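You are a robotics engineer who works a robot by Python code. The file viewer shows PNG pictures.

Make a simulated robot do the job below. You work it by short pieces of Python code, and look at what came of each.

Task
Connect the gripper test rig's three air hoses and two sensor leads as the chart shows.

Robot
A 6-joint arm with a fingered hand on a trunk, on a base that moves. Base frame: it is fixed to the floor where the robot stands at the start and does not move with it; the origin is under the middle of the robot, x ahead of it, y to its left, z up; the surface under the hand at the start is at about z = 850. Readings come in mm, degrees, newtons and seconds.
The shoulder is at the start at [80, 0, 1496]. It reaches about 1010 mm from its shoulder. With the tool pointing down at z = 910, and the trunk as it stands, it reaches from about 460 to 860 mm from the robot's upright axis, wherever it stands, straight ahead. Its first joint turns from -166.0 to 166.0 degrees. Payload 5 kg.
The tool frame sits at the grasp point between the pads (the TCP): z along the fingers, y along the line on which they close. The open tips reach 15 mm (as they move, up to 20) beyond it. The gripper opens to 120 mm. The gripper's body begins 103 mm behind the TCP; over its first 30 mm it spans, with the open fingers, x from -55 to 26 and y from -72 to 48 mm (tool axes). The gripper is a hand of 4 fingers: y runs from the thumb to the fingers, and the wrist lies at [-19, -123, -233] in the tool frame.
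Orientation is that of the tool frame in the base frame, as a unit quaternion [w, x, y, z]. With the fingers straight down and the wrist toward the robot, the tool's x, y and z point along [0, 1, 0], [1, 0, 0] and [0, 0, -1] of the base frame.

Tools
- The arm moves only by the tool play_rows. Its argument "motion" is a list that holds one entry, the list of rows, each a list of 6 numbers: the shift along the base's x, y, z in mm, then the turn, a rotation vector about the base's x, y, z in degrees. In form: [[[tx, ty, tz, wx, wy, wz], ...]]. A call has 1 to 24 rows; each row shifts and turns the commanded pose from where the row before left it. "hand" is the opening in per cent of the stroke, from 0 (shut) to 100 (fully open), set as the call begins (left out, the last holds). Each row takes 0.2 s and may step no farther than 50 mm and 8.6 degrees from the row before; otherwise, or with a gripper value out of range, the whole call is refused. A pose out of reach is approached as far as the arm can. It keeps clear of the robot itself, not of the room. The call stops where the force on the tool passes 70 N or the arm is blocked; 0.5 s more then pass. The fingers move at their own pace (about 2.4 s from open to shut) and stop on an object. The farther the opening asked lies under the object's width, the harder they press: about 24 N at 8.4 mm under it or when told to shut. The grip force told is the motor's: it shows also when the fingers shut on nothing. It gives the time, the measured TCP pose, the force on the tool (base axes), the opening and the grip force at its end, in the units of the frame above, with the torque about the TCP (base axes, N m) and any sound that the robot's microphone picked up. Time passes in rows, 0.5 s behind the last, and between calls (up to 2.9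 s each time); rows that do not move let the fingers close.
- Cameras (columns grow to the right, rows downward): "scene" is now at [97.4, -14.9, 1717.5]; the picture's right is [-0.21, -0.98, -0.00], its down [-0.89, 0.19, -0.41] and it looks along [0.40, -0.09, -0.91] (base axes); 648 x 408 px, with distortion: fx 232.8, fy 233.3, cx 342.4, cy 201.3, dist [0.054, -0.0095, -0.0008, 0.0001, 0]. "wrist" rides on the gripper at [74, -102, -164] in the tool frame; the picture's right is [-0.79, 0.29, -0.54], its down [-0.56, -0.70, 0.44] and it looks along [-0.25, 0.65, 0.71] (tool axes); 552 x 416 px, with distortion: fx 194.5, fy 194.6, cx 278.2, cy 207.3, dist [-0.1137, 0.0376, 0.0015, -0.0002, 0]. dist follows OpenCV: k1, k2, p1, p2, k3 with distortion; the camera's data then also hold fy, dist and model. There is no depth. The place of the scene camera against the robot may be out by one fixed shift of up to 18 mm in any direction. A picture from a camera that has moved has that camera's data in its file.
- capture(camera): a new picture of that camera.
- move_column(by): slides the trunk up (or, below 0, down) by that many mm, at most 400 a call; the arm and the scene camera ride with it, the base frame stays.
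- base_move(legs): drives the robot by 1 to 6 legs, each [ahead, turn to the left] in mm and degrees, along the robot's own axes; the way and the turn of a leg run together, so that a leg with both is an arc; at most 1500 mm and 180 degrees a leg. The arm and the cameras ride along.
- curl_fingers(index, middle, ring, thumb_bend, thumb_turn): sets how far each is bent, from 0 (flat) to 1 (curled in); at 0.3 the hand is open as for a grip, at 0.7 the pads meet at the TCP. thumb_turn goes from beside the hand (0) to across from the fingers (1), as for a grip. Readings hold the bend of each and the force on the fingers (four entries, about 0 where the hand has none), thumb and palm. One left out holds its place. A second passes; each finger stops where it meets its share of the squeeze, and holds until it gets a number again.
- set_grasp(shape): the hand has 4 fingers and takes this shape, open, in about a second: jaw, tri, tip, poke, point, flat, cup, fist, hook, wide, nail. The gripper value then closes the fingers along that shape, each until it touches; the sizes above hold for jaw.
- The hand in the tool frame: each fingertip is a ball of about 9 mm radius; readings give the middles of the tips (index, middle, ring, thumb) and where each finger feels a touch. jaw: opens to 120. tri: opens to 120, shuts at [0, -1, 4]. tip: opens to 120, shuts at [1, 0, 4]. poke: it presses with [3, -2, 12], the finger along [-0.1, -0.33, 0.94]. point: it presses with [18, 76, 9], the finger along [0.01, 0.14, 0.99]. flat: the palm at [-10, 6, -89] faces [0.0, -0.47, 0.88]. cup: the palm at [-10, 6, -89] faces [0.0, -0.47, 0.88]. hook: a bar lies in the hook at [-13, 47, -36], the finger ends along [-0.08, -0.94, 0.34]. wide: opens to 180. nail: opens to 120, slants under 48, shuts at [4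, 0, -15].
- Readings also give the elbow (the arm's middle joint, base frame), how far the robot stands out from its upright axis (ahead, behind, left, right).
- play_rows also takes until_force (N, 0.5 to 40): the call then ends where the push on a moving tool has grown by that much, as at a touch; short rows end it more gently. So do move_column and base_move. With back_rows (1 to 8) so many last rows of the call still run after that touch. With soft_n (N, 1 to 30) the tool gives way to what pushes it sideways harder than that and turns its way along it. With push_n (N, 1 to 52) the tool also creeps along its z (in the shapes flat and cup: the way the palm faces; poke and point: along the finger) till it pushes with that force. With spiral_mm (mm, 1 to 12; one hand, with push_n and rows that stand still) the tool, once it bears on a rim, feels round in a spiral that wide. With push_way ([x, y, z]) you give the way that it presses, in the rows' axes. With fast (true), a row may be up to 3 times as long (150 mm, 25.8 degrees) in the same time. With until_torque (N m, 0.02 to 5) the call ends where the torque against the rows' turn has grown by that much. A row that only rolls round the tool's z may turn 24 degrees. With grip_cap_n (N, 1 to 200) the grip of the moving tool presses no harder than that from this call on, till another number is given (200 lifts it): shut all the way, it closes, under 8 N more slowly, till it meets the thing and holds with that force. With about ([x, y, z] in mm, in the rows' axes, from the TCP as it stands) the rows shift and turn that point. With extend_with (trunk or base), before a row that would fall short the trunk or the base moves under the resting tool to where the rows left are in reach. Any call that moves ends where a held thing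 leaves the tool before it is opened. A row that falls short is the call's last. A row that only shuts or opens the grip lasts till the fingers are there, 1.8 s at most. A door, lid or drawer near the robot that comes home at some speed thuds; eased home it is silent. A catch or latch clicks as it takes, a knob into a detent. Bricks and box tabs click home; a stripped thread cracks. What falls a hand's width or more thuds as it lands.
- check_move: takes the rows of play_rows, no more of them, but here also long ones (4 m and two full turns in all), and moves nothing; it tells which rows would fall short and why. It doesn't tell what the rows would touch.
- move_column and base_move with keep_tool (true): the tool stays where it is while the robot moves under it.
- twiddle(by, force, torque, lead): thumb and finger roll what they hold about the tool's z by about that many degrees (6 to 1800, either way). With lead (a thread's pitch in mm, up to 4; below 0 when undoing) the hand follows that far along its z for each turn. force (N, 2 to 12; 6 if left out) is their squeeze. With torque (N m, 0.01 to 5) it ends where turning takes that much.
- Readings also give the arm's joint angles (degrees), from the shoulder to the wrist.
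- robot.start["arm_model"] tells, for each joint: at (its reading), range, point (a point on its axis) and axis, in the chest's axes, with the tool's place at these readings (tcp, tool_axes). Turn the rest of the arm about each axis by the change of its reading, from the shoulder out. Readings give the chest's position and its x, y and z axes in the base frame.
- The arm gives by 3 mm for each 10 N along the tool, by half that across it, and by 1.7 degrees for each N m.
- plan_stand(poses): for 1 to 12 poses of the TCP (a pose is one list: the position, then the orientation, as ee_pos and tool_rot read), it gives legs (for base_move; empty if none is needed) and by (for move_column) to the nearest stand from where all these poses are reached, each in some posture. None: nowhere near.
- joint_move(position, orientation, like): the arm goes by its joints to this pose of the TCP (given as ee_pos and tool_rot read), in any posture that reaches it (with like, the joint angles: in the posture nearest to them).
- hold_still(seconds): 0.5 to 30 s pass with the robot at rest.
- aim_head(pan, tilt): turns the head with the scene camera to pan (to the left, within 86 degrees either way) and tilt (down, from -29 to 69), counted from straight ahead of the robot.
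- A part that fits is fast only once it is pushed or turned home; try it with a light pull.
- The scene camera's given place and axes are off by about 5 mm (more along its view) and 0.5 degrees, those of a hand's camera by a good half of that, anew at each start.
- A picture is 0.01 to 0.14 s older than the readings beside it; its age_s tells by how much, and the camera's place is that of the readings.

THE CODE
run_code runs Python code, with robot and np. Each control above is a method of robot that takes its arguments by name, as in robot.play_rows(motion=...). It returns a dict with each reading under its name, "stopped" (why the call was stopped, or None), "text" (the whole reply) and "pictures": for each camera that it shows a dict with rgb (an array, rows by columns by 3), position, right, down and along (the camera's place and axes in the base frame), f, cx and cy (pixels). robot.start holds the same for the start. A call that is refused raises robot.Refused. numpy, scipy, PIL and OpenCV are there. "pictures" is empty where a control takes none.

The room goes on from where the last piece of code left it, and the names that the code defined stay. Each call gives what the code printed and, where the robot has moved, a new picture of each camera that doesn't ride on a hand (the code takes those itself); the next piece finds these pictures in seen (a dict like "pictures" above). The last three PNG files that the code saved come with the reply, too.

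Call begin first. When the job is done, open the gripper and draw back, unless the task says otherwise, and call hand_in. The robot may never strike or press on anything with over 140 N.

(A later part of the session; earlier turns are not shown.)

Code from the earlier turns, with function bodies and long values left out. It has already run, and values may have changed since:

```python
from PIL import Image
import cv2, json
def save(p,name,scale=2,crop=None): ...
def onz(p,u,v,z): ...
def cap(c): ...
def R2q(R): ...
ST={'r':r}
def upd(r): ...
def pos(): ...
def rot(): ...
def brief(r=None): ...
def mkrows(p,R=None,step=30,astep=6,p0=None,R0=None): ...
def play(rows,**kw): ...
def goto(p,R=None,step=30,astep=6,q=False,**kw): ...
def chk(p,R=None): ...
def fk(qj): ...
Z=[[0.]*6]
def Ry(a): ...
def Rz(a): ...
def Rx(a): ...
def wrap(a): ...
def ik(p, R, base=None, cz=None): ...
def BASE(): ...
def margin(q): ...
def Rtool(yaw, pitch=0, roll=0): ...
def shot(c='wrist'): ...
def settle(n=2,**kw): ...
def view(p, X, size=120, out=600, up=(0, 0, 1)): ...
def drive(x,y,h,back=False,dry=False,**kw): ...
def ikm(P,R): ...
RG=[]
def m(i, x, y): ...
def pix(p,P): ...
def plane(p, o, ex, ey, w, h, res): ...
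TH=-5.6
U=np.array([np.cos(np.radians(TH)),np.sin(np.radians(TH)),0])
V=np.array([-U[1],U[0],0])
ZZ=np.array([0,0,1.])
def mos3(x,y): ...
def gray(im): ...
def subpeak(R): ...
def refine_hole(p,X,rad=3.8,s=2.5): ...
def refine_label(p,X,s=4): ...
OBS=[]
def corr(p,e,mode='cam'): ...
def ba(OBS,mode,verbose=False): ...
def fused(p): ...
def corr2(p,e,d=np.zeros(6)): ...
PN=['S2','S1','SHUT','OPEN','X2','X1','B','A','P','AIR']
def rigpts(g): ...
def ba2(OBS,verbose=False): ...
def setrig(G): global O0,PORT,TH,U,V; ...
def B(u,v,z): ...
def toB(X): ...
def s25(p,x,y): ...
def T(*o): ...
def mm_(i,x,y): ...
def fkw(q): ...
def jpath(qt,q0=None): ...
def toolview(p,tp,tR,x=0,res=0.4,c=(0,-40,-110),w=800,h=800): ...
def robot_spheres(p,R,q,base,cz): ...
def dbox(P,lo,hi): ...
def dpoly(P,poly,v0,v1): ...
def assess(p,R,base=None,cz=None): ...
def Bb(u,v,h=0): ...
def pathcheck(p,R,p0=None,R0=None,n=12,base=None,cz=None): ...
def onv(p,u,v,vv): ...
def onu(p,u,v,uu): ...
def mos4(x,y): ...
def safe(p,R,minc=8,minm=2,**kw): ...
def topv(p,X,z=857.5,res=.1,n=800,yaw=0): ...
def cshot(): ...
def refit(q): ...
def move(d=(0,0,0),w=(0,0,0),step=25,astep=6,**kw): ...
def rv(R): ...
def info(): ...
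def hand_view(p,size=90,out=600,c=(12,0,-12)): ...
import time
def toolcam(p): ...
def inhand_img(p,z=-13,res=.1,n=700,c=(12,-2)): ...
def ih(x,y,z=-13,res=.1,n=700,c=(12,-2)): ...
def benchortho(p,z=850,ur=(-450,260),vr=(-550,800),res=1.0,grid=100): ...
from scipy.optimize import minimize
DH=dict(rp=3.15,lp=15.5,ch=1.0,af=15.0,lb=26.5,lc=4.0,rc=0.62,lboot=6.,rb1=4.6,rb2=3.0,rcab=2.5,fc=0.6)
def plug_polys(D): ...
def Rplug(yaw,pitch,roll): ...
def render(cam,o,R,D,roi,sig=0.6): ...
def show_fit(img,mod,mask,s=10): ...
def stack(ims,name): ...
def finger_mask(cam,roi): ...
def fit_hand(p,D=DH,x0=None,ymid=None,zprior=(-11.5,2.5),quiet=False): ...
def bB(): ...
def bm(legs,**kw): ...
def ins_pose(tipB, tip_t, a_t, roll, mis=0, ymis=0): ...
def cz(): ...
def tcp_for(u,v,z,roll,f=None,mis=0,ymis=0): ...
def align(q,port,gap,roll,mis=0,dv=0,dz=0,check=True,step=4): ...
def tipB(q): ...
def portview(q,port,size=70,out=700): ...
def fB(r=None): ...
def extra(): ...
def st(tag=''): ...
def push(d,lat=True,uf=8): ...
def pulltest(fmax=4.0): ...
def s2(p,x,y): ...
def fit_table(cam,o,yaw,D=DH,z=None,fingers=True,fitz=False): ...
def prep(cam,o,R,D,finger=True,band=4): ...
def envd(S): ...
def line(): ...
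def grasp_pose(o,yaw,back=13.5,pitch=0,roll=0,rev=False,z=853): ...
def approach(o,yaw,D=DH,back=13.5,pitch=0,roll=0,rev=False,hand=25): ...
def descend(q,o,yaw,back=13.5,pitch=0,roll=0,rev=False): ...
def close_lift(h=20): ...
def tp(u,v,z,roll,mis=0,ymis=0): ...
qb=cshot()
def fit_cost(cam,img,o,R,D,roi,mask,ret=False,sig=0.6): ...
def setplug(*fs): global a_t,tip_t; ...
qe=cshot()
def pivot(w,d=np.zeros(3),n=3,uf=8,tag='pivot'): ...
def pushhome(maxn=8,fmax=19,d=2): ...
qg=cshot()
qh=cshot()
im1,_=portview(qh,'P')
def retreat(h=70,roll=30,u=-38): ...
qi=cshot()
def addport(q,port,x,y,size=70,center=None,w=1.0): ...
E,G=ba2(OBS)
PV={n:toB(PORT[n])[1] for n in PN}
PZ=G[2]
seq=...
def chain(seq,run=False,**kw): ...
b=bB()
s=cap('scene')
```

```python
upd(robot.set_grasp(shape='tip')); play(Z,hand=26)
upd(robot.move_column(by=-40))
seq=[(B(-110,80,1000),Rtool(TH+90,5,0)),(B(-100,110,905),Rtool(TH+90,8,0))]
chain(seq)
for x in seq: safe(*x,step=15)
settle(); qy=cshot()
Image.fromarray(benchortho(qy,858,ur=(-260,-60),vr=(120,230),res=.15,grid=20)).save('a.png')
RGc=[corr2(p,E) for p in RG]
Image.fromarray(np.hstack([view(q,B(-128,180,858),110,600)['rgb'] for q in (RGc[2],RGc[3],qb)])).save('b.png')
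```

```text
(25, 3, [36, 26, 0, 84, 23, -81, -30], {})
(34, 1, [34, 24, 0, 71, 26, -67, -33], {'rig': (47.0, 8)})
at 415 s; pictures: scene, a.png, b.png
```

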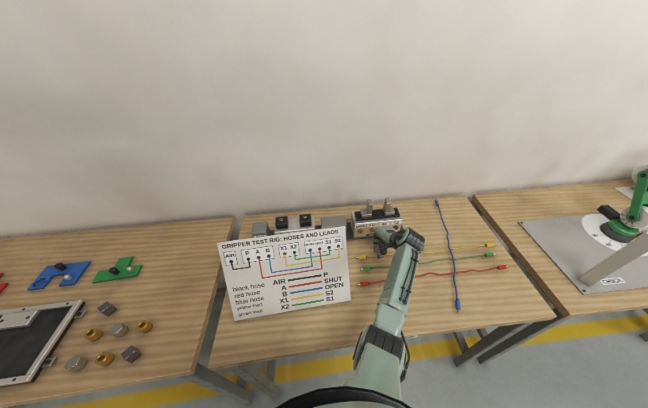

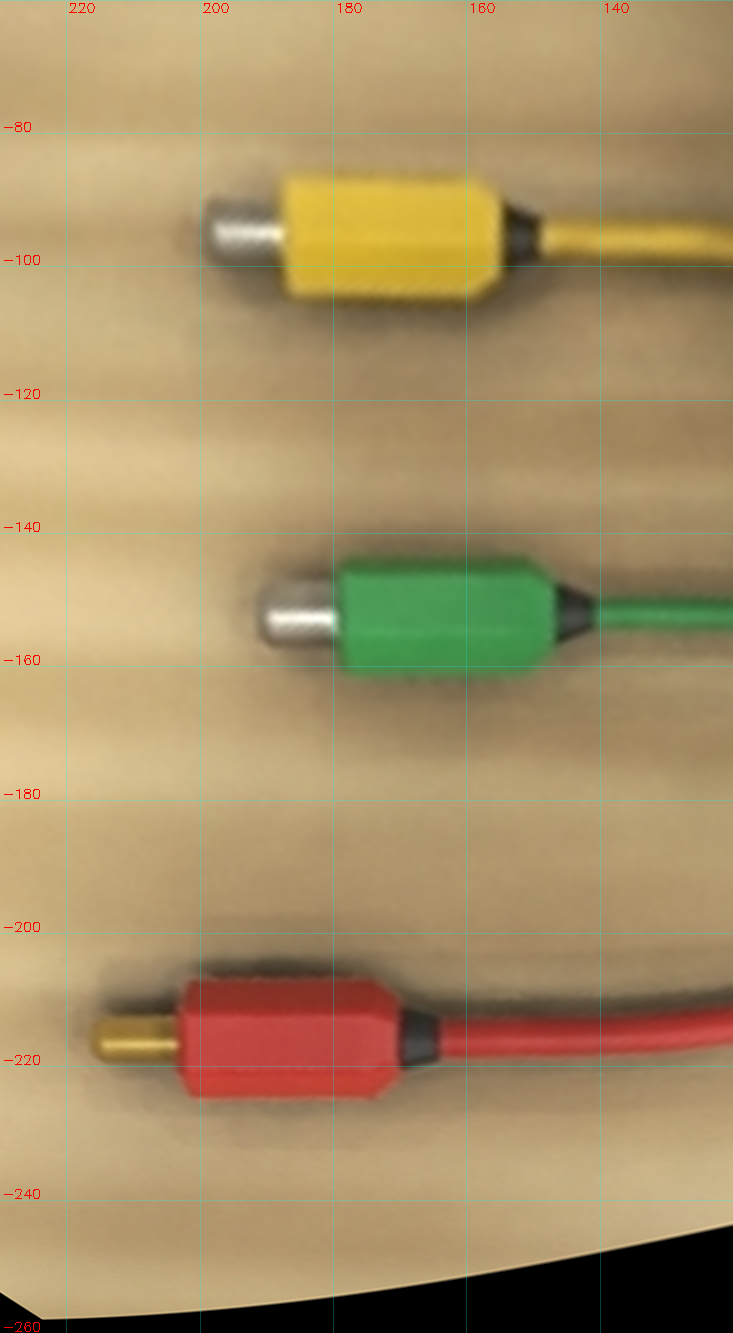

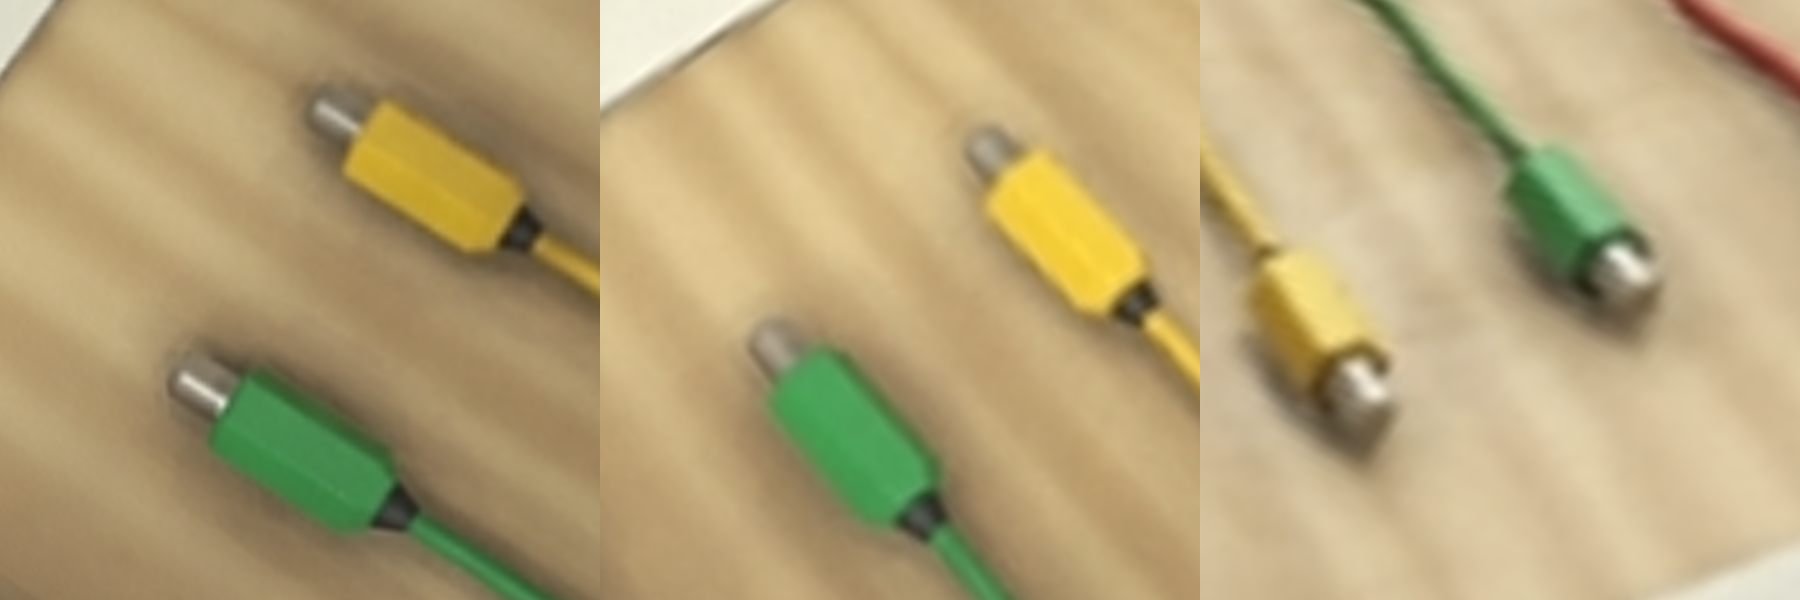

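```python
DS=dict(DH); DS.update(rp=4.4,lp=12.0,ch=1.2,rb1=4.4,rb2=2.6,rcab=2.0)
ZT=858.0
fy=fit_table(qy,B(-95.3,187.5,ZT),TH+89,DS); fg=fit_table(qy,B(-152.5,179,ZT),TH+90,DS); fr=fit_table(qy,B(-216,203,ZT),TH+90,DH)
for f in (fy,fg,fr): print(toB(f['o']),f['yaw']-TH,f['cost'])
def tipslide(q,o,yaw,d,pitch=8,w=(0,0,0)):
    a=Rz(yaw)@np.array([1.,0,0]); gp=np.array(o)-a*15; gp[2]=857.5
    Rg=Rtool(yaw,pitch,-2.5); P=gp-Rg@np.array([1,-0.5,8.5]); P[2]+=6
    c=pathcheck(P,Rg,P+[0,0,30],Rg,n=2); c2=pathcheck(P+d,Rg,P,Rg,n=2); print(c,c2)
    if any(v[0]<5 for k,v in list(c[3].items())+list(c2[3].items()) if k!='table'): raise RuntimeError('clear')
    dd=P-q['tp']; move([dd[0],dd[1],0],rv(Rg@q['tR'].T),step=12); move([0,0,dd[2]],step=6,until_force=3)
    if ST['r']['stopped']: line(); raise RuntimeError('early')
    move([0,0,-12],step=1.0,until_force=2.0); line()
    move([0,0,1.0]); play(Z*6,hand=11,grip_cap_n=5); line()
    move(d,w,step=4,astep=3,until_force=6); line()
    play(Z*2,hand=26); move([0,0,35],step=8); settle(); return cshot()
qy2=tipslide(qy,fy['o'],fy['yaw'],U*19-V*6)
Image.fromarray(benchortho(qy2,858,ur=(-260,-40),vr=(100,230),res=.25,grid=20)).save('a.png')
```

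```text
[-95.76 186.94 858.  ] 89.8893723853295 325.5745061329225
[-152.44  178.78  858.  ] 90.54809429500008 299.0699395709403
[-215.78  201.82  858.  ] 89.70946794571675 831.0173798051
(51, 2, [28, 19, 0, 72, 26, -59, -30], {'chart': (20.0, 23), 'rig': (45.0, 8), 'table': (29.0, 0)}) (55, 2, [28, 22, 0, 67, 26, -58, -31], {'chart': (15.0, 23), 'rig': (26.0, 8), 'table': (29.0, 0)})
   z 866.9 F [-0.97 -0.31  0.  ] w 33.3 gf 0.1 ff 0.0 0.2 tips [1.1, 24.6, 4.3] [-0.3, -25.9, 3.0] tch [[-7.4, -27.1, 13.7]] ['stopped in row 9: the force on the tool ']
   z 867.2 F [-0.2  -0.08  0.2 ] w 16.0 gf 5.1 ff 2.1 2.2 tips [1.7, 13.8, 4.7] [0.3, -14.5, 2.9] tch [[1.3, 6.9, 6.9], [0.3, -8.4, 6.4]] []
   z 868.4 F [-0.16 -0.32  2.4 ] w 15.3 gf 5.1 ff 1.9 2.9 tips [1.5, 12.6, 4.1] [0.9, -14.6, 2.6] tch [[0.3, 6.8, 7.4], [-0.6, -6.9, 7.0]] []
at 429 s; pictures: scene, a.png
```

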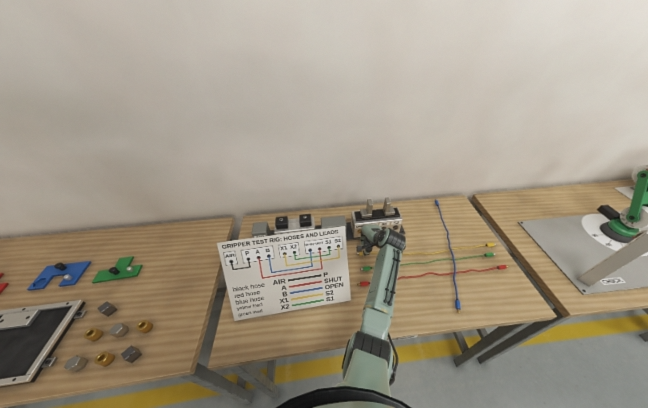

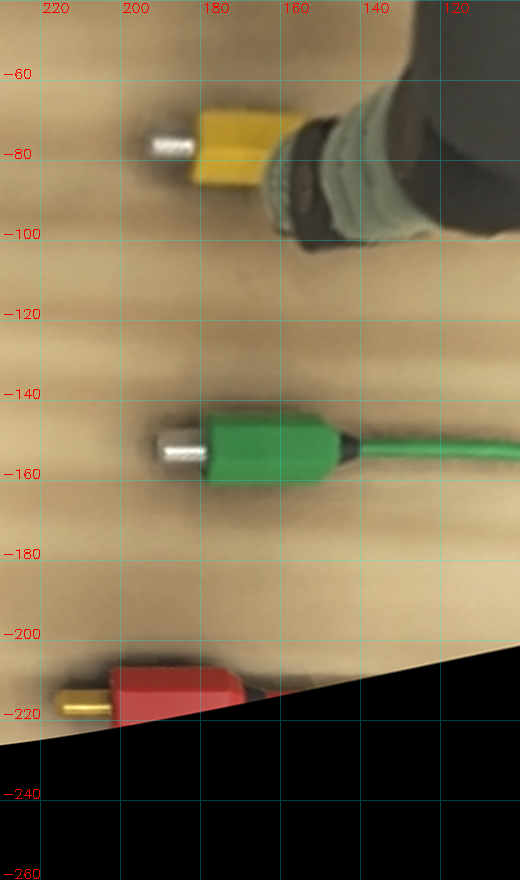

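```python
qr2=tipslide(qy2,fr['o'],fr['yaw'],-U*20)
safe(B(-160,120,940),Rtool(TH+90,6,0),step=12)
upd(robot.set_grasp(shape='nail')); play(Z,hand=24); settle(2)
q=cshot(); Image.fromarray(benchortho(q,858,ur=(-280,-40),vr=(100,230),res=.25,grid=20)).save('a.png')
fy=fit_table(q,B(-76.5,181,ZT),TH+90,DS); print(toB(fy['o']),fy['yaw']-TH,fy['cost'])
for pt in (4,7,10): print(pt,assess(*grasp_pose(fy['o'],fy['yaw'],15,pt,z=844.5))[2])
```

```text
(44, 2, [34, 2, 0, 94, 27, -67, -33], {'chart': (57.0, 1), 'table': (29.0, 0)}) (47, 1, [35, 0, 0, 97, 28, -68, -34], {'chart': (57.0, 1), 'table': (29.0, 0)})
   z 867.1 F [-1.2  -0.04 -0.1 ] w 29.3 gf 0.0 ff 0.0 0.3 tips [1.3, 23.8, 5.0] [-0.5, -25.1, 3.5] tch [[-7.6, -29.4, 15.5]] ['stopped in row 6: the force on the tool ']
   z 867.7 F [-0.25 -0.01  0.12] w 14.3 gf 0.0 ff 0.0 0.3 tips [1.8, 16.0, 5.3] [-0.2, -16.3, 3.6] tch [] []
   z 869.1 F [ 0.31 -0.06 -0.2 ] w 14.3 gf 0.1 ff 0.0 0.1 tips [1.8, 16.0, 5.3] [-0.2, -16.3, 3.6] tch [] []
[-77.58 182.76 858.  ] 89.04063363492314 213.5752875250473
4 {'chart': (-2.0, 23), 'gusset': (77.0, 23), 'rig': (24.0, 8), 'wall': (246.0, 8), 'table': (2.0, 6), 'neigh': (642.0, 22)}
7 {'chart': (6.0, 23), 'gusset': (85.0, 23), 'rig': (24.0, 8), 'wall': (246.0, 8), 'table': (2.0, 6), 'neigh': (630.0, 22)}
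10 {'chart': (15.0, 23), 'gusset': (94.0, 23), 'rig': (24.0, 8), 'wall': (246.0, 8), 'table': (2.0, 6), 'neigh': (619.0, 22)}
at 448 s; pictures: scene, a.png
```

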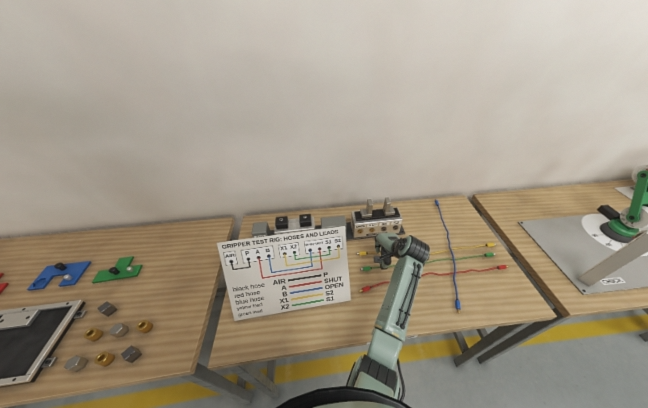

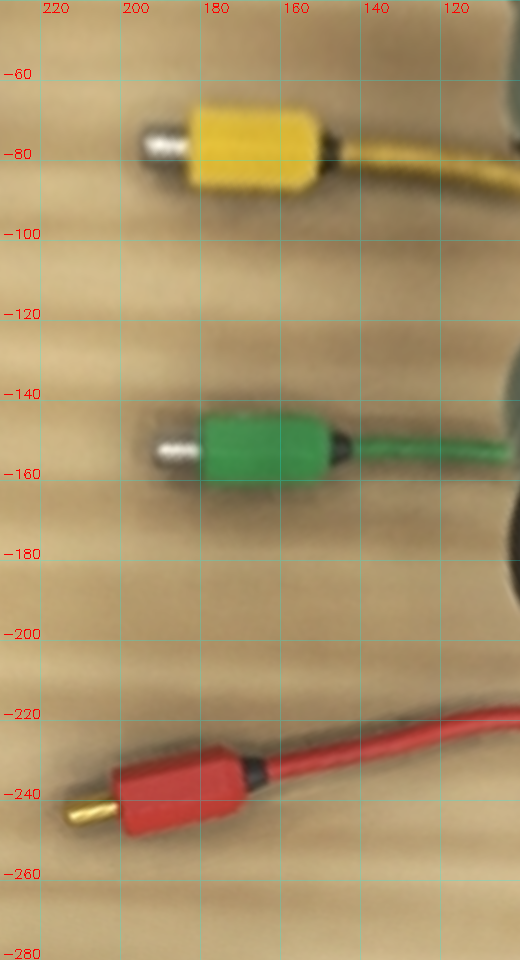

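```python
q,f=approach(fy['o'],fy['yaw'],DS,15,8,hand=24)
o=(fy['o']+f['o'])/2; yaw=(fy['yaw']+f['yaw'])/2
qd=descend(q,o,yaw,15,8)
qa,qb2=close_lift(16)
move(-V*30+ZZ*50,step=8); upd(robot.hold_still(seconds=2)); line(); qc=cshot()
Image.fromarray(np.hstack([inhand_img(x) for x in (qd,qa,qb2,qc)])).save('a.png')
fc=fit_hand(qc,DS); stack([fc['im']],'b.png')
```

```text
final (55, 3, [27, 24, 0, 61, 25, -55, -30], {'chart': (9.0, 23), 'rig': (24.0, 8), 'table': (3.0, 6)})
(38, 2, [28, 24, 0, 65, 24, -60, -29], {'chart': (23.0, 23), 'rig': (24.0, 8), 'table': (30.0, 6)})
refit [-0.06 -0.47  0.  ] -0.7796340543417557 389.6496225728023
   z 850.7 F [ 0.08  0.21 -0.6 ] w 29.6 gf 0.0 ff 0.0 0.0 tips [3.6, 23.9, -15.0] [2.7, -25.4, -17.1] tch [] []
   z 843.5 F [-0.27 -0.23  1.3 ] w 29.7 gf 0.1 ff 0.4 0.1 tips [3.6, 23.9, -15.0] [3.3, -23.9, -17.5] tch [[2.2, 24.2, -5.4]] ['stopped in row 10: the force on the tool']
   z 843.0 F [-0.02 -0.01  2.98] w 13.0 gf 6.9 ff 6.5 7.4 tips [5.1, 14.1, -14.8] [2.8, -18.5, -16.6] tch [[4.3, 8.3, -13.8], [2.5, -11.1, -13.2]] []
   z 843.2 F [-0.49  0.    3.29] w 10.8 gf 23.8 ff 21.2 20.7 tips [6.5, 12.3, -15.0] [3.1, -16.9, -17.5] tch [[5.0, 7.6, -16.3], [3.5, -11.1, -13.9]] []
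   z 857.4 F [-0.18 -0.44 -0.42] w 9.7 gf 23.4 ff 20.6 18.6 tips [6.5, 12.3, -15.0] [3.8, -17.3, -16.7] tch [[5.3, 6.5, -15.2], [2.7, -11.2, -13.9]] []
   z 907.8 F [-0.07  0.04 -0.12] w 9.4 gf 23.8 ff 20.1 18.1 tips [5.0, 12.0, -15.5] [4.5, -16.1, -17.3] tch [[5.0, 7.2, -13.9], [2.9, -9.9, -14.3]] []
tip [ 33.2   -7.85 -17.65] pinch [  4.1   -1.49 -12.21] yaw -12.3 pitch-up 10.3 roll -10 cost 452 prof [37, 14, 0, -8] ymid -2.1
at 466 s; pictures: scene, a.png, b.png
```

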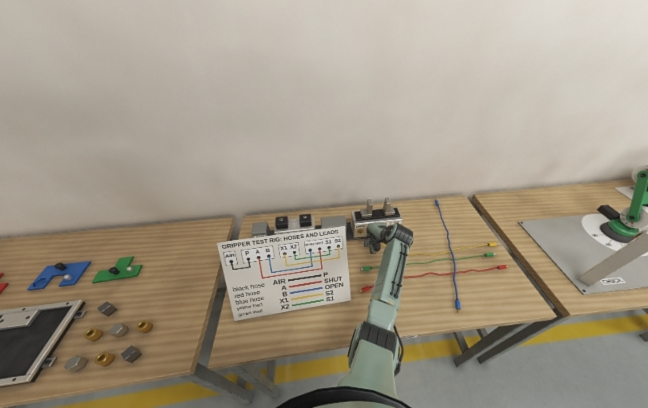

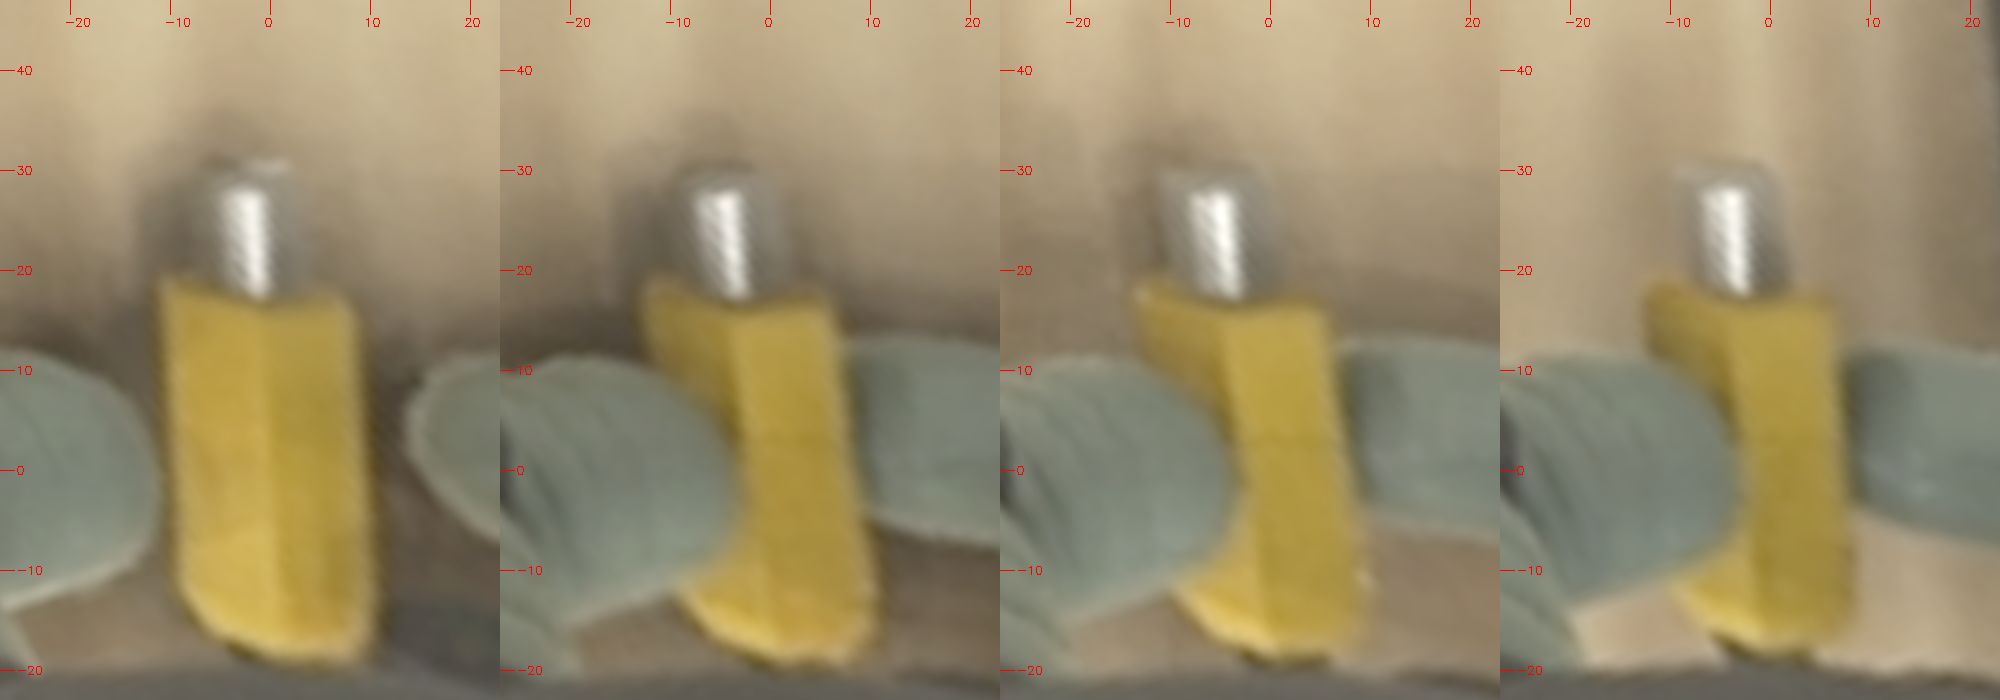

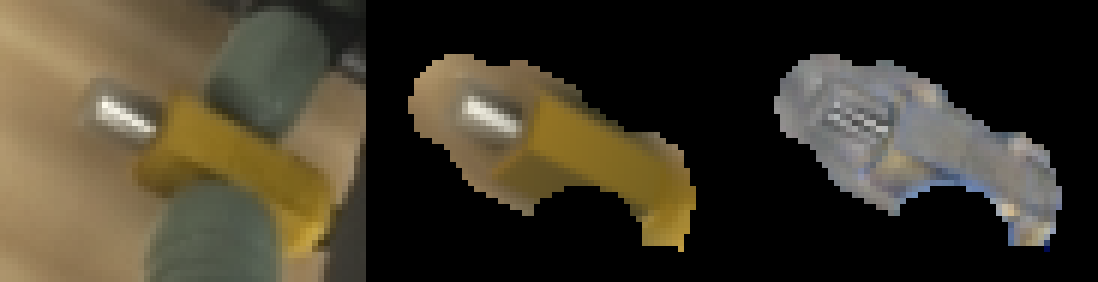

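```python
tip_t=np.array([29.5,-2.5,-8.]); a_t=np.array([.99,0,.14]); a_t/=np.linalg.norm(a_t)
for roll in (35,45,50,55):
    for czz in (1515,1550):
        a=assess(*tp(-6,PV['X1'],PZ,roll),None,czz); b_=assess(*tp(13,PV['X1'],PZ,roll),None,czz)
        print(roll,czz,None if a is None else (np.round(a[0]).astype(int),a[2]['chart'],a[2]['gusset'],a[2]['table']),None if b_ is None else (int(b_[0][3]),b_[2]['rig']))
seq=[(B(-70,110,950),Rtool(TH+60,8,20)),tp(-25,150,960,50),tp(-10,PV['X1'],935,50)]
chain(seq)
```

```text
35 1515 (array([  7,  35,   0,  55,  -2, -82,  90]), (-3.0, 21), (49.0, 14), (41.0, 7)) (46, (11.0, 7))
35 1550 (array([  7,  36,   0,  46,  -2, -75,  90]), (-3.0, 21), (49.0, 14), (41.0, 7)) (36, (11.0, 7))
45 1515 (array([ 11,  36,   0,  51,   9, -81,  85]), (-6.0, 25), (50.0, 14), (35.0, 7)) (42, (11.0, 7))
45 1550 (array([ 11,  38,   0,  41,   9, -74,  84]), (-4.0, 21), (50.0, 14), (35.0, 7)) (28, (11.0, 7))
50 1515 (array([ 13,  37,   0,  47,  14, -81,  83]), (-4.0, 25), (51.0, 14), (32.0, 7)) (38, (11.0, 7))
50 1550 (array([ 13,  40,   0,  36,  14, -73,  80]), (1.0, 25), (51.0, 14), (32.0, 7)) (17, (11.0, 7))
55 1515 (array([ 15,  39,   0,  43,  19, -80,  80]), (7.0, 25), (52.0, 14), (28.0, 8)) (32, (11.0, 7))
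55 1550 (array([ 15,  43,   0,  29,  20, -70,  76]), (10.0, 25), (52.0, 14), (28.0, 8)) None
(34, 3, [27, 36, 0, 62, 6, -81, 6], {'chart': (41.0, 23), 'rig': (15.0, 8)})
(24, 5, [28, 42, 0, 48, 14, -90, 70], {'rig': (16.0, 8)})
(24, 1, [13, 35, 0, 58, 14, -89, 84], {'chart': (2.0, 21), 'gusset': (53.0, 14), 'rig': (34.0, 7), 'table': (56.0, 7)})
at 466 s; pictures: none, as the robot has not moved
```

```python
ROLL=62
for gap in (-8,13): print(assess(*tp(gap,PV['X1'],PZ,ROLL)))
seq=[(B(-72,110,950),Rtool(TH+60,8,20)),tp(-25,170,950,ROLL),tp(-14,PV['X1']-10,925,ROLL)]
chain(seq)
safe(*seq[0],step=12,astep=4); safe(*seq[1],step=12,astep=4); line(); qa=cshot()
safe(*seq[2],step=6,until_force=4); upd(robot.hold_still(seconds=2)); line(); qb3=cshot()
save(qb3,'b.png',2)
Image.fromarray(np.hstack([inhand_img(x) for x in (qc,qa,qb3)])).save('a.png')
```

```text
(array([ 17.58,  39.75,   0.  ,  41.1 ,  25.79, -81.91,  76.89]), np.float64(33.08860649160745), {'chart': (25.0, 26), 'gusset': (51.0, 14), 'rig': (32.0, 7), 'wall': (190.0, 23), 'table': (21.0, 8), 'neigh': (650.0, 1)})
(array([ 17.08,  46.84,   0.  ,  27.28,  26.4 , -75.64,  74.32]), np.float64(25.275465182599447), {'chart': (23.0, 26), 'gusset': (63.0, 14), 'rig': (11.0, 7), 'wall': (169.0, 23), 'table': (21.0, 8), 'neigh': (657.0, 1)})
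(34, 3, [27, 36, 0, 63, 6, -81, 6], {'chart': (41.0, 23), 'rig': (16.0, 8)})
(28, 5, [30, 48, 0, 32, 25, -86, 66], {'rig': (16.0, 8)})
(27, 2, [19, 38, 0, 47, 26, -86, 78], {'chart': (37.0, 21), 'gusset': (59.0, 14), 'rig': (29.0, 23), 'table': (35.0, 8)})
   z 940.9 F [ 0.08 -0.7   0.  ] w 9.5 gf 23.5 ff 20.3 18.8 tips [5.0, 12.0, -15.5] [3.1, -16.9, -16.7] tch [[5.4, 7.3, -14.3], [3.2, -10.5, -13.8]] []
   z 918.2 F [-0.04 -0.33 -0.31] w 9.4 gf 24.2 ff 18.5 17.9 tips [5.0, 12.0, -15.5] [3.4, -16.4, -17.6] tch [[3.9, 6.5, -12.8], [3.0, -10.0, -14.6]] []
at 480 s; pictures: scene, b.png, a.png
```

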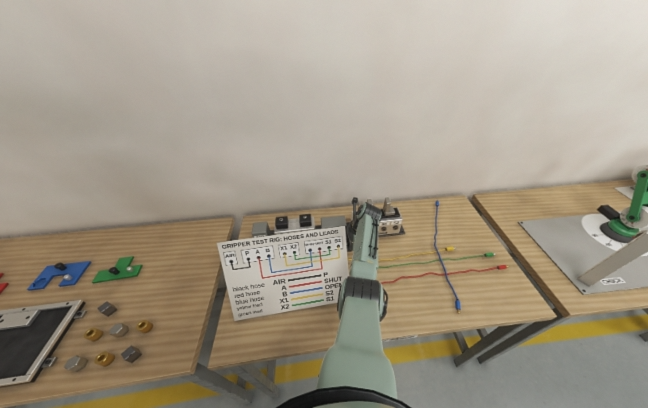

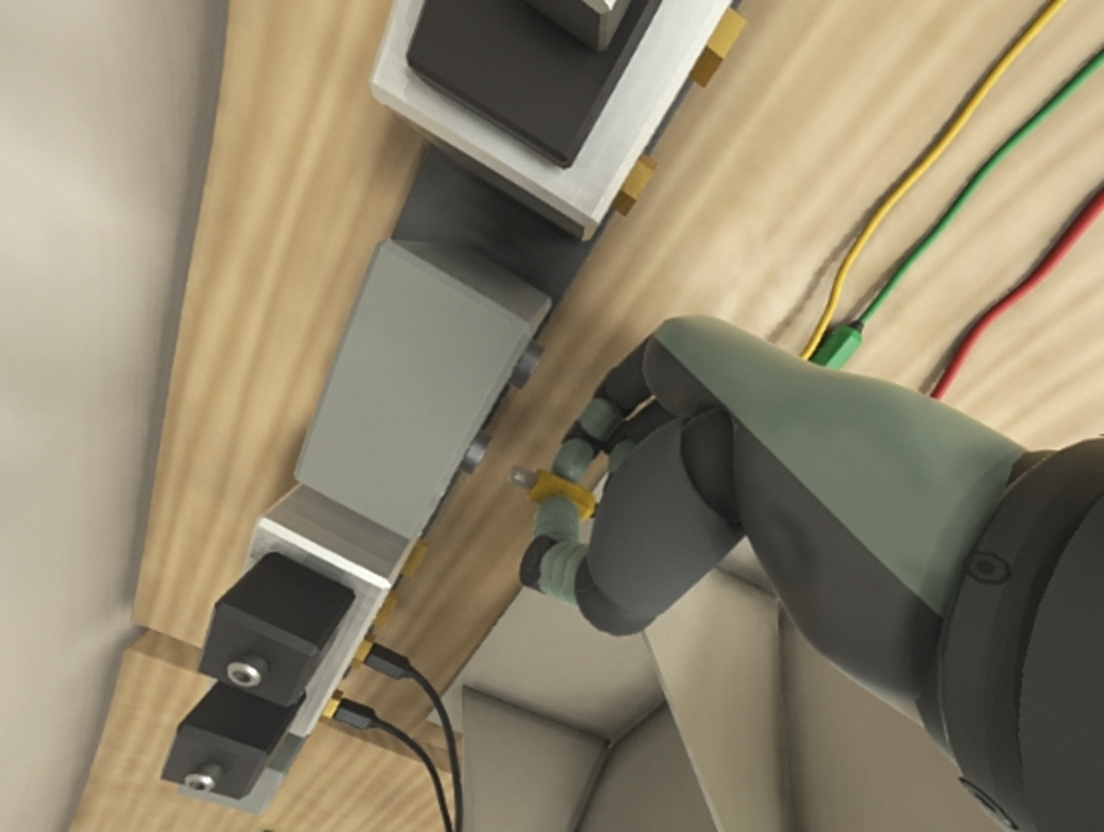

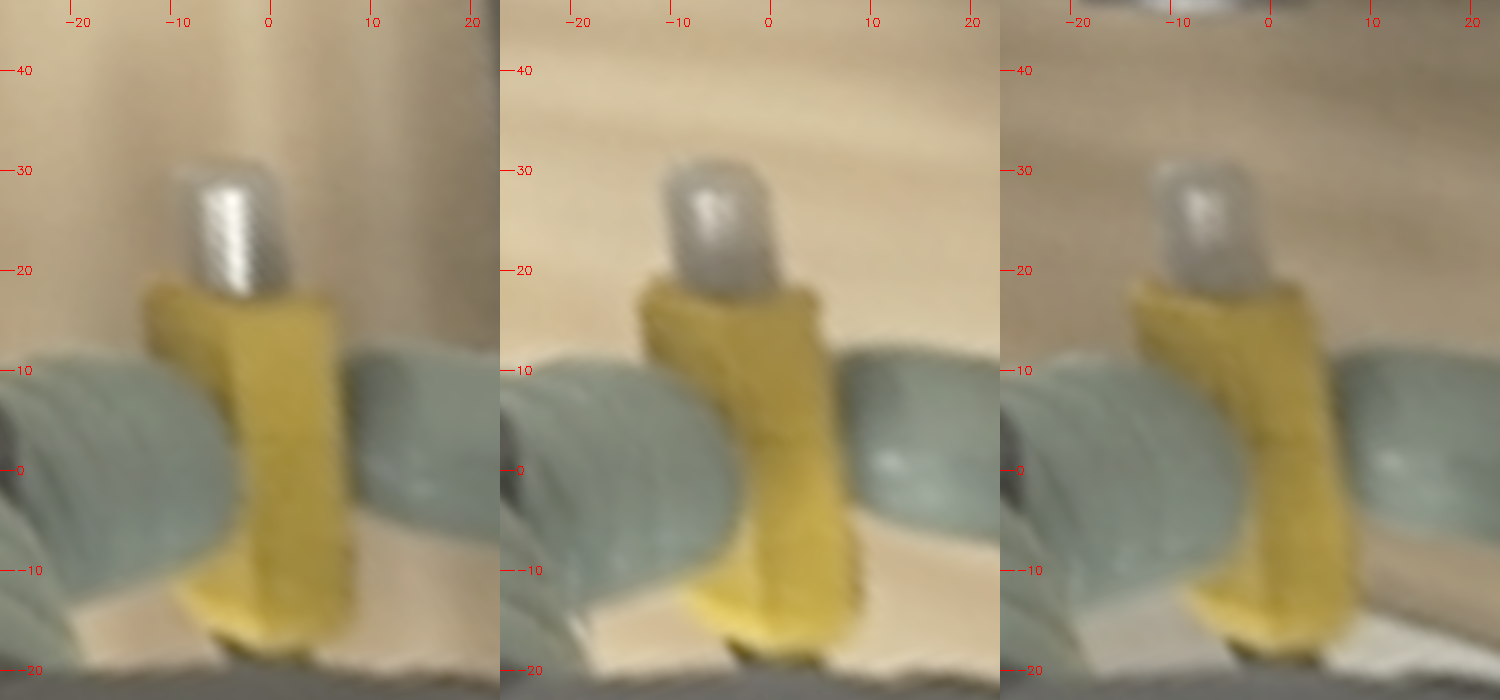

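```python
YCC=np.array([[.299,.587,.114],[.5,-.419,-.081],[-.169,-.331,.5]])*np.array([[1.7],[2.2],[2.2]])
def fit_cost(cam,img,o,R,D,roi,mask,ret=False,sig=0.6):
    Cv,names=render(cam,o,R,D,roi,sig); H,W,n=Cv.shape
    yy,xx=np.mgrid[:H,:W]
    e=pix(cam,np.array([o,o+R[:,0]*D['lp']]))-roi[:2]; dd=e[1]-e[0]
    t=((xx-e[0,0])*dd[0]+(yy-e[0,1])*dd[1])/(dd@dd)
    xx=xx/W*2-1;yy=yy/H*2-1
    bg=Cv[...,0]
    grp=np.array([[nm.startswith(g) for nm in names] for g in ('pin','body','boot','cab')],float)
    pinc=Cv[...,1:]@grp[0]; bodc=Cv[...,1:]@grp[1]
    Bs=[bg*np.exp(-((xx-a)**2+(yy-b)**2)/0.35) for a in (-1,-.33,.33,1) for b in (-1,-.33,.33,1)]+[pinc*(t-.5),pinc*((t-.5)**2-.1),bodc*(t+1),bodc*((t+1)**2-.5)]
    A=np.concatenate([np.stack(Bs,-1),Cv[...,1:]],-1).astype(np.float32)
    A2=cv2.GaussianBlur(A,(5,5),0.85)
    Y=img[mask]@YCC.T
    Reg=np.zeros((0,A.shape[2]))
    for g in grp:
        if g.sum()>0:
            M=np.diag(g)-np.outer(g,g)/g.sum(); Reg=np.vstack([Reg,np.c_[np.zeros((len(g),len(Bs))),M]])
    RR=Reg.T@Reg; I=1e-4*np.eye(A.shape[2])
    Am=A[mask].astype(np.float64);Am2=A2[mask].astype(np.float64)
    c1=np.linalg.solve(Am.T@Am+0.06*RR+I,Am.T@Y[:,:1]); c2=np.linalg.solve(Am2.T@Am2+3*RR+I,Am2.T@Y[:,1:])
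    r1=Am@c1-Y[:,:1]; r2=Am2@c2-Y[:,1:]
    cost=np.sum(np.sqrt(1+(r1**2).sum(1)/100)-1)+np.sum(np.sqrt(1+(r2**2).sum(1)/100)-1)
    return (cost,np.concatenate([A@c1,A2@c2],-1)@np.linalg.inv(YCC).T) if ret else cost
def fit_hand(p,D,front,ytip,yrear,zprior=(-11.5,2.5),pprior=(-8,6),pitches=(-16,-11,-6,-1,4)):
    # front: apparent x of the front face; ytip, yrear: apparent y of the tip and of the body's rear (picture plane z=-13)
    cam=toolcam(p); tips=p['tips']; ymid=(tips[0][1]+tips[3][1])/2
    def hit(P,z): d=P-cam['position']; return cam['position']+d*(z-cam['position'][2])/d[2]
    def pose(x):
        ca=np.array([4,x[1],-13.]); fa=ca+(x[0]-4)*np.array([1,np.tan(np.radians(x[2])),0])
        c=hit(ca,-12+x[5]); o=hit(fa,-12+x[5]-(x[0]-4)*np.tan(np.radians(x[3]))*0.97)
        a=(o-c)/np.linalg.norm(o-c)
        return o,Rplug(np.degrees(np.arctan2(a[1],a[0])),np.degrees(np.arcsin(-a[2])),x[4]),c
    sl=(ytip-yrear)/(D['lp']+32); x=np.array([front,ytip-sl*(front+D['lp']-4),np.degrees(np.arctan(sl)),pprior[0],0,zprior[0]+12])
    def NM(f,x,st,n): 
        s_=minimize(f,x,method='Nelder-Mead',options=dict(initial_simplex=np.vstack([x,x+np.diag(st)]),maxfev=n,xatol=.05,fatol=.1)); return s_.x,s_.fun
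    def mk(x,band):
        o,R,c=pose(x); roi,img,mask=prep(cam,o,R,D,band=band); mask&=~finger_mask(cam,roi)
        def f(x):
            o,R,c=pose(x); a=R[:,0]
            return fit_cost(cam,img,o,R,D,roi,mask)+4*((c[1]-ymid)/1.0)**2+4*((c[2]-zprior[0])/zprior[1])**2+2*((np.degrees(np.arcsin(-a[2]))-pprior[0])/pprior[1])**2+2*(np.degrees(np.arctan2(a[1],a[0]))/5)**2
        return f,roi,img,mask
    f,roi,img,mask=mk(x,4)
    y,_=NM(lambda y:f(np.r_[y,x[3:]]),x[:3],[.7,.7,1.5],50); x[:3]=y
    f,roi,img,mask=mk(x,3); prof=[]
    for pt in pitches:
        y,c_=NM(lambda y:f(np.r_[y[:3],pt,y[3:]]),np.r_[x[:3],x[4:]],[.5,.5,1.2,6,1.],80); prof.append((c_,np.r_[y[:3],pt,y[3:]]))
    x=min(prof,key=lambda t:t[0])[1]; x,cost=NM(f,x,[-.3,-.3,-.7,2,-3,-.6],130)
    o,R,c=pose(x); a=R[:,0]
    out=dict(x=x,o=o,R=R,tip=o+a*D['lp'],a=a,c=c,cost=cost,yaw=np.degrees(np.arctan2(a[1],a[0])),pitch=np.degrees(np.arcsin(-a[2])))
    out['im']=show_fit(img,fit_cost(cam,img,o,R,D,roi,mask,True)[1],mask,6)
    print('tip',out['tip'],'pinch',c,'yaw %.1f pitch-up %.1f roll %.0f'%(out['yaw'],out['pitch'],x[4]),'cost %.0f'%cost,'prof',[round(t[0]-cost) for t in prof],'ymid',round(ymid,1))
    return out
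t0=time.time()
FF=[fit_hand(qd,DS,17.5,-2,1,zprior=(-13,1.5)),fit_hand(qc,DS,17.5,-4.2,-0.3,zprior=(-13,1.5)),fit_hand(qa,DS,18,-5.5,0.5,zprior=(-13,1.5)),fit_hand(qb3,DS,18,-6.5,0.5,zprior=(-13,1.5))]; print(time.time()-t0)
stack([f['im'] for f in FF],'a.png')
```

```text
tip [28.24  1.43 -7.9 ] pinch [  3.92  -0.8  -12.81] yaw 5.2 pitch-up -11.4 roll 12 cost 428 prof [24, 1, 10, 10, 18] ymid 0.0
tip [ 31.83  -5.37 -14.29] pinch [  3.75  -1.91 -12.45] yaw -7.0 pitch-up 3.7 roll -11 cost 575 prof [108, 74, 43, 13, 1] ymid -2.1
tip [ 29.43  -4.43 -10.28] pinch [  3.98  -2.66 -12.96] yaw -4.0 pitch-up -6.0 roll 7 cost 735 prof [44, 14, 0, 14, 29] ymid -2.4
tip [29.53 -5.37 -9.99] pinch [  3.76  -2.46 -12.47] yaw -6.4 pitch-up -5.4 roll 9 cost 511 prof [33, 8, 1, 13, 1] ymid -2.2
56.96416687965393
at 480 s; pictures: a.png
```

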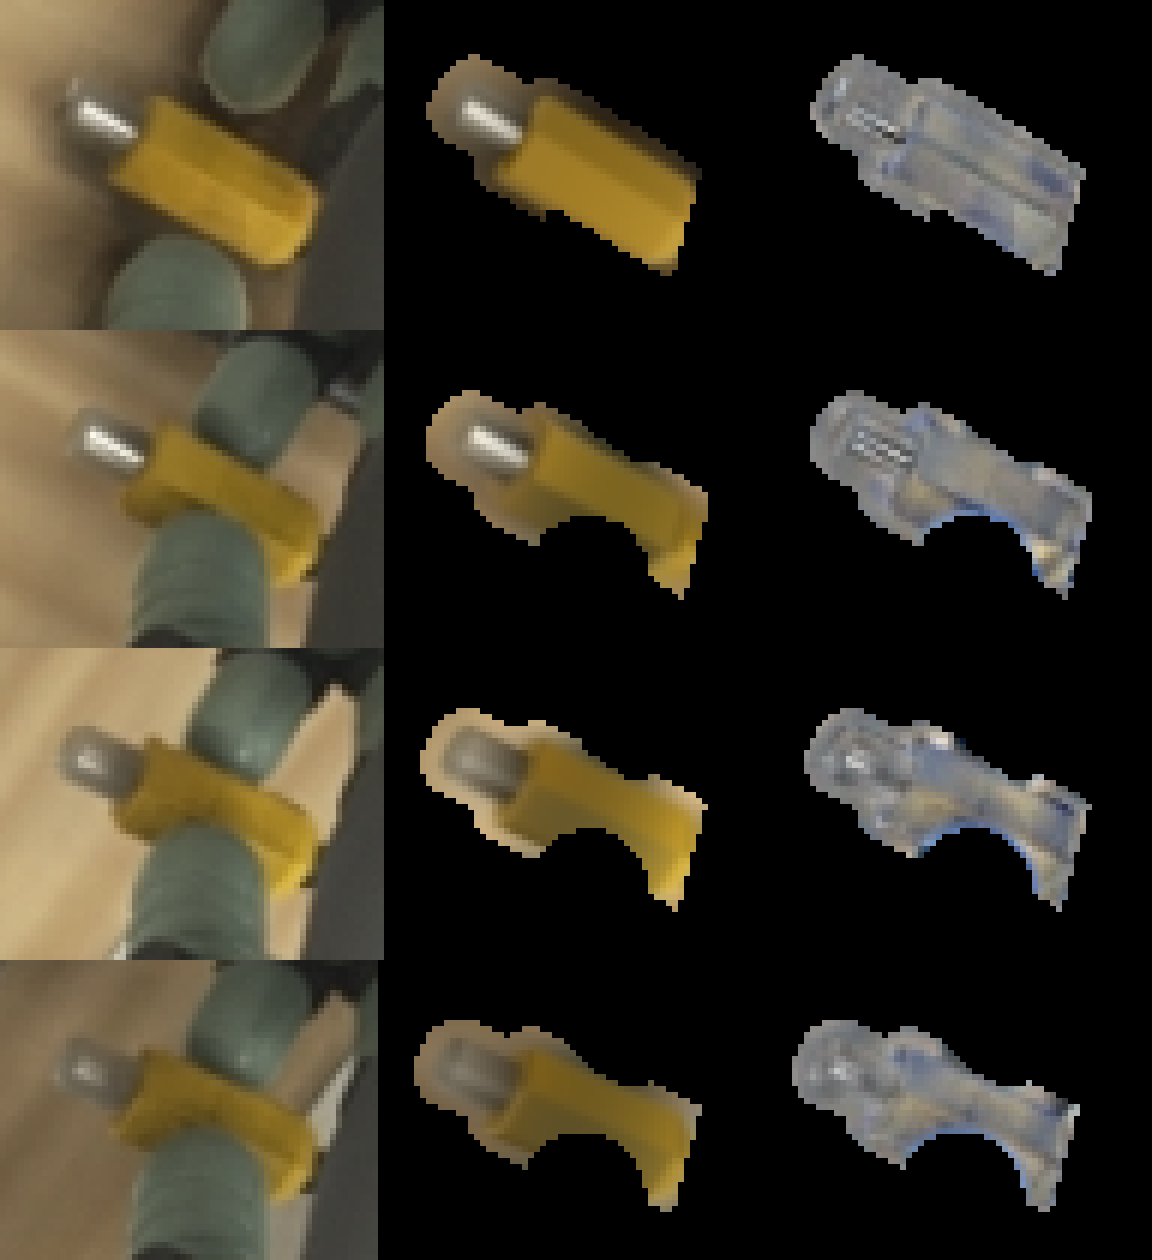

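```python
def setplug2(tip,yaw,pitch):
    global tip_t,a_t
    tip_t=np.array(tip,float); a_t=Rplug(yaw,pitch,0)[:,0]; 
setplug2((29.3,-4.6,-9.0),-4.8,-7.3)
align(cshot(),'X1',5,ROLL); st()
qe=cshot(); print(tipB(qe)); im,_=portview(qe,'X1'); Image.fromarray(np.hstack([im,inhand_img(qe)])).save('a.png')
```

```text
(28, 4, [17, 44, 0, 33, 25, -82, 79], {'chart': (22.0, 26), 'gusset': (52.0, 14), 'rig': (27.0, 1), 'table': (21.0, 8)})
 tip [ -6.96 310.34 911.79] F [-0.22  0.07 -0.22] w 7.7 ff 19.5 19.7 tch [[4.6, 5.9, -11.0], [6.3, -8.0, -11.2]] []
[ -6.9  309.67 912.1 ]
at 483 s; pictures: scene, a.png
```

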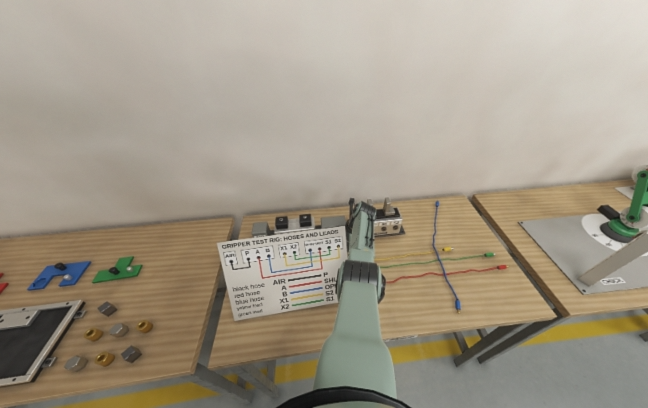

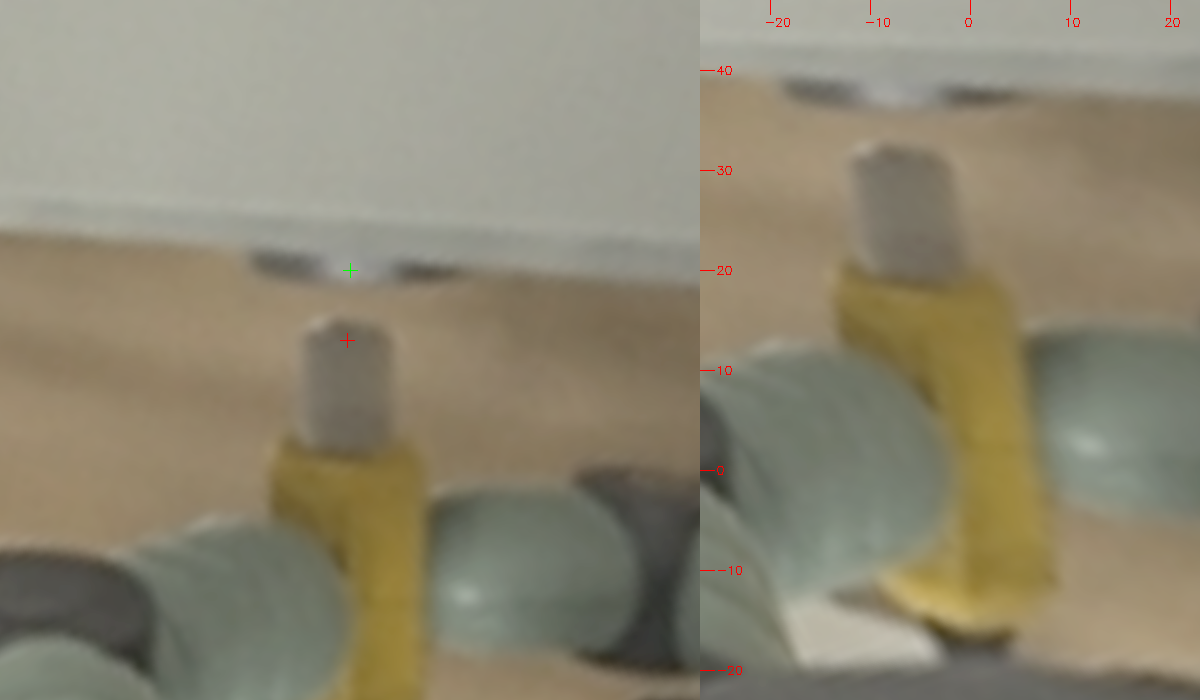

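```python
settle(6); line(); qe=cshot()
fe=fit_hand(qe,DS,19.5,-7,0,zprior=(-11,1.5))
im,ve=portview(qe,'X1'); Image.fromarray(np.hstack([im,inhand_img(qe)])).save('a.png'); print(toB(qe['tp']+qe['tR']@fe['tip']),[ve['right']@x for x in (U,V,ZZ)])
```

```text
z 903.9 F [ 0.2  -0.03 -0.15] w 7.7 gf 24.4 ff 19.6 19.6 tips [7.1, 11.8, -14.5] [4.0, -15.8, -16.8] tch [[5.2, 5.4, -11.2], [7.1, -9.0, -10.6]] []
tip [30.06 -4.54 -8.66] pinch [  3.26  -1.96 -11.38] yaw -5.5 pitch-up -5.8 roll 6 cost 375 prof [39, 23, 1, 24, 80] ymid -2.0
[ -6.16 309.82 911.93] [np.float64(-6.5269304211734454e-18), np.float64(-0.8442766968230332), np.float64(-0.5359075099320666)]
at 484 s; pictures: scene, a.png
```

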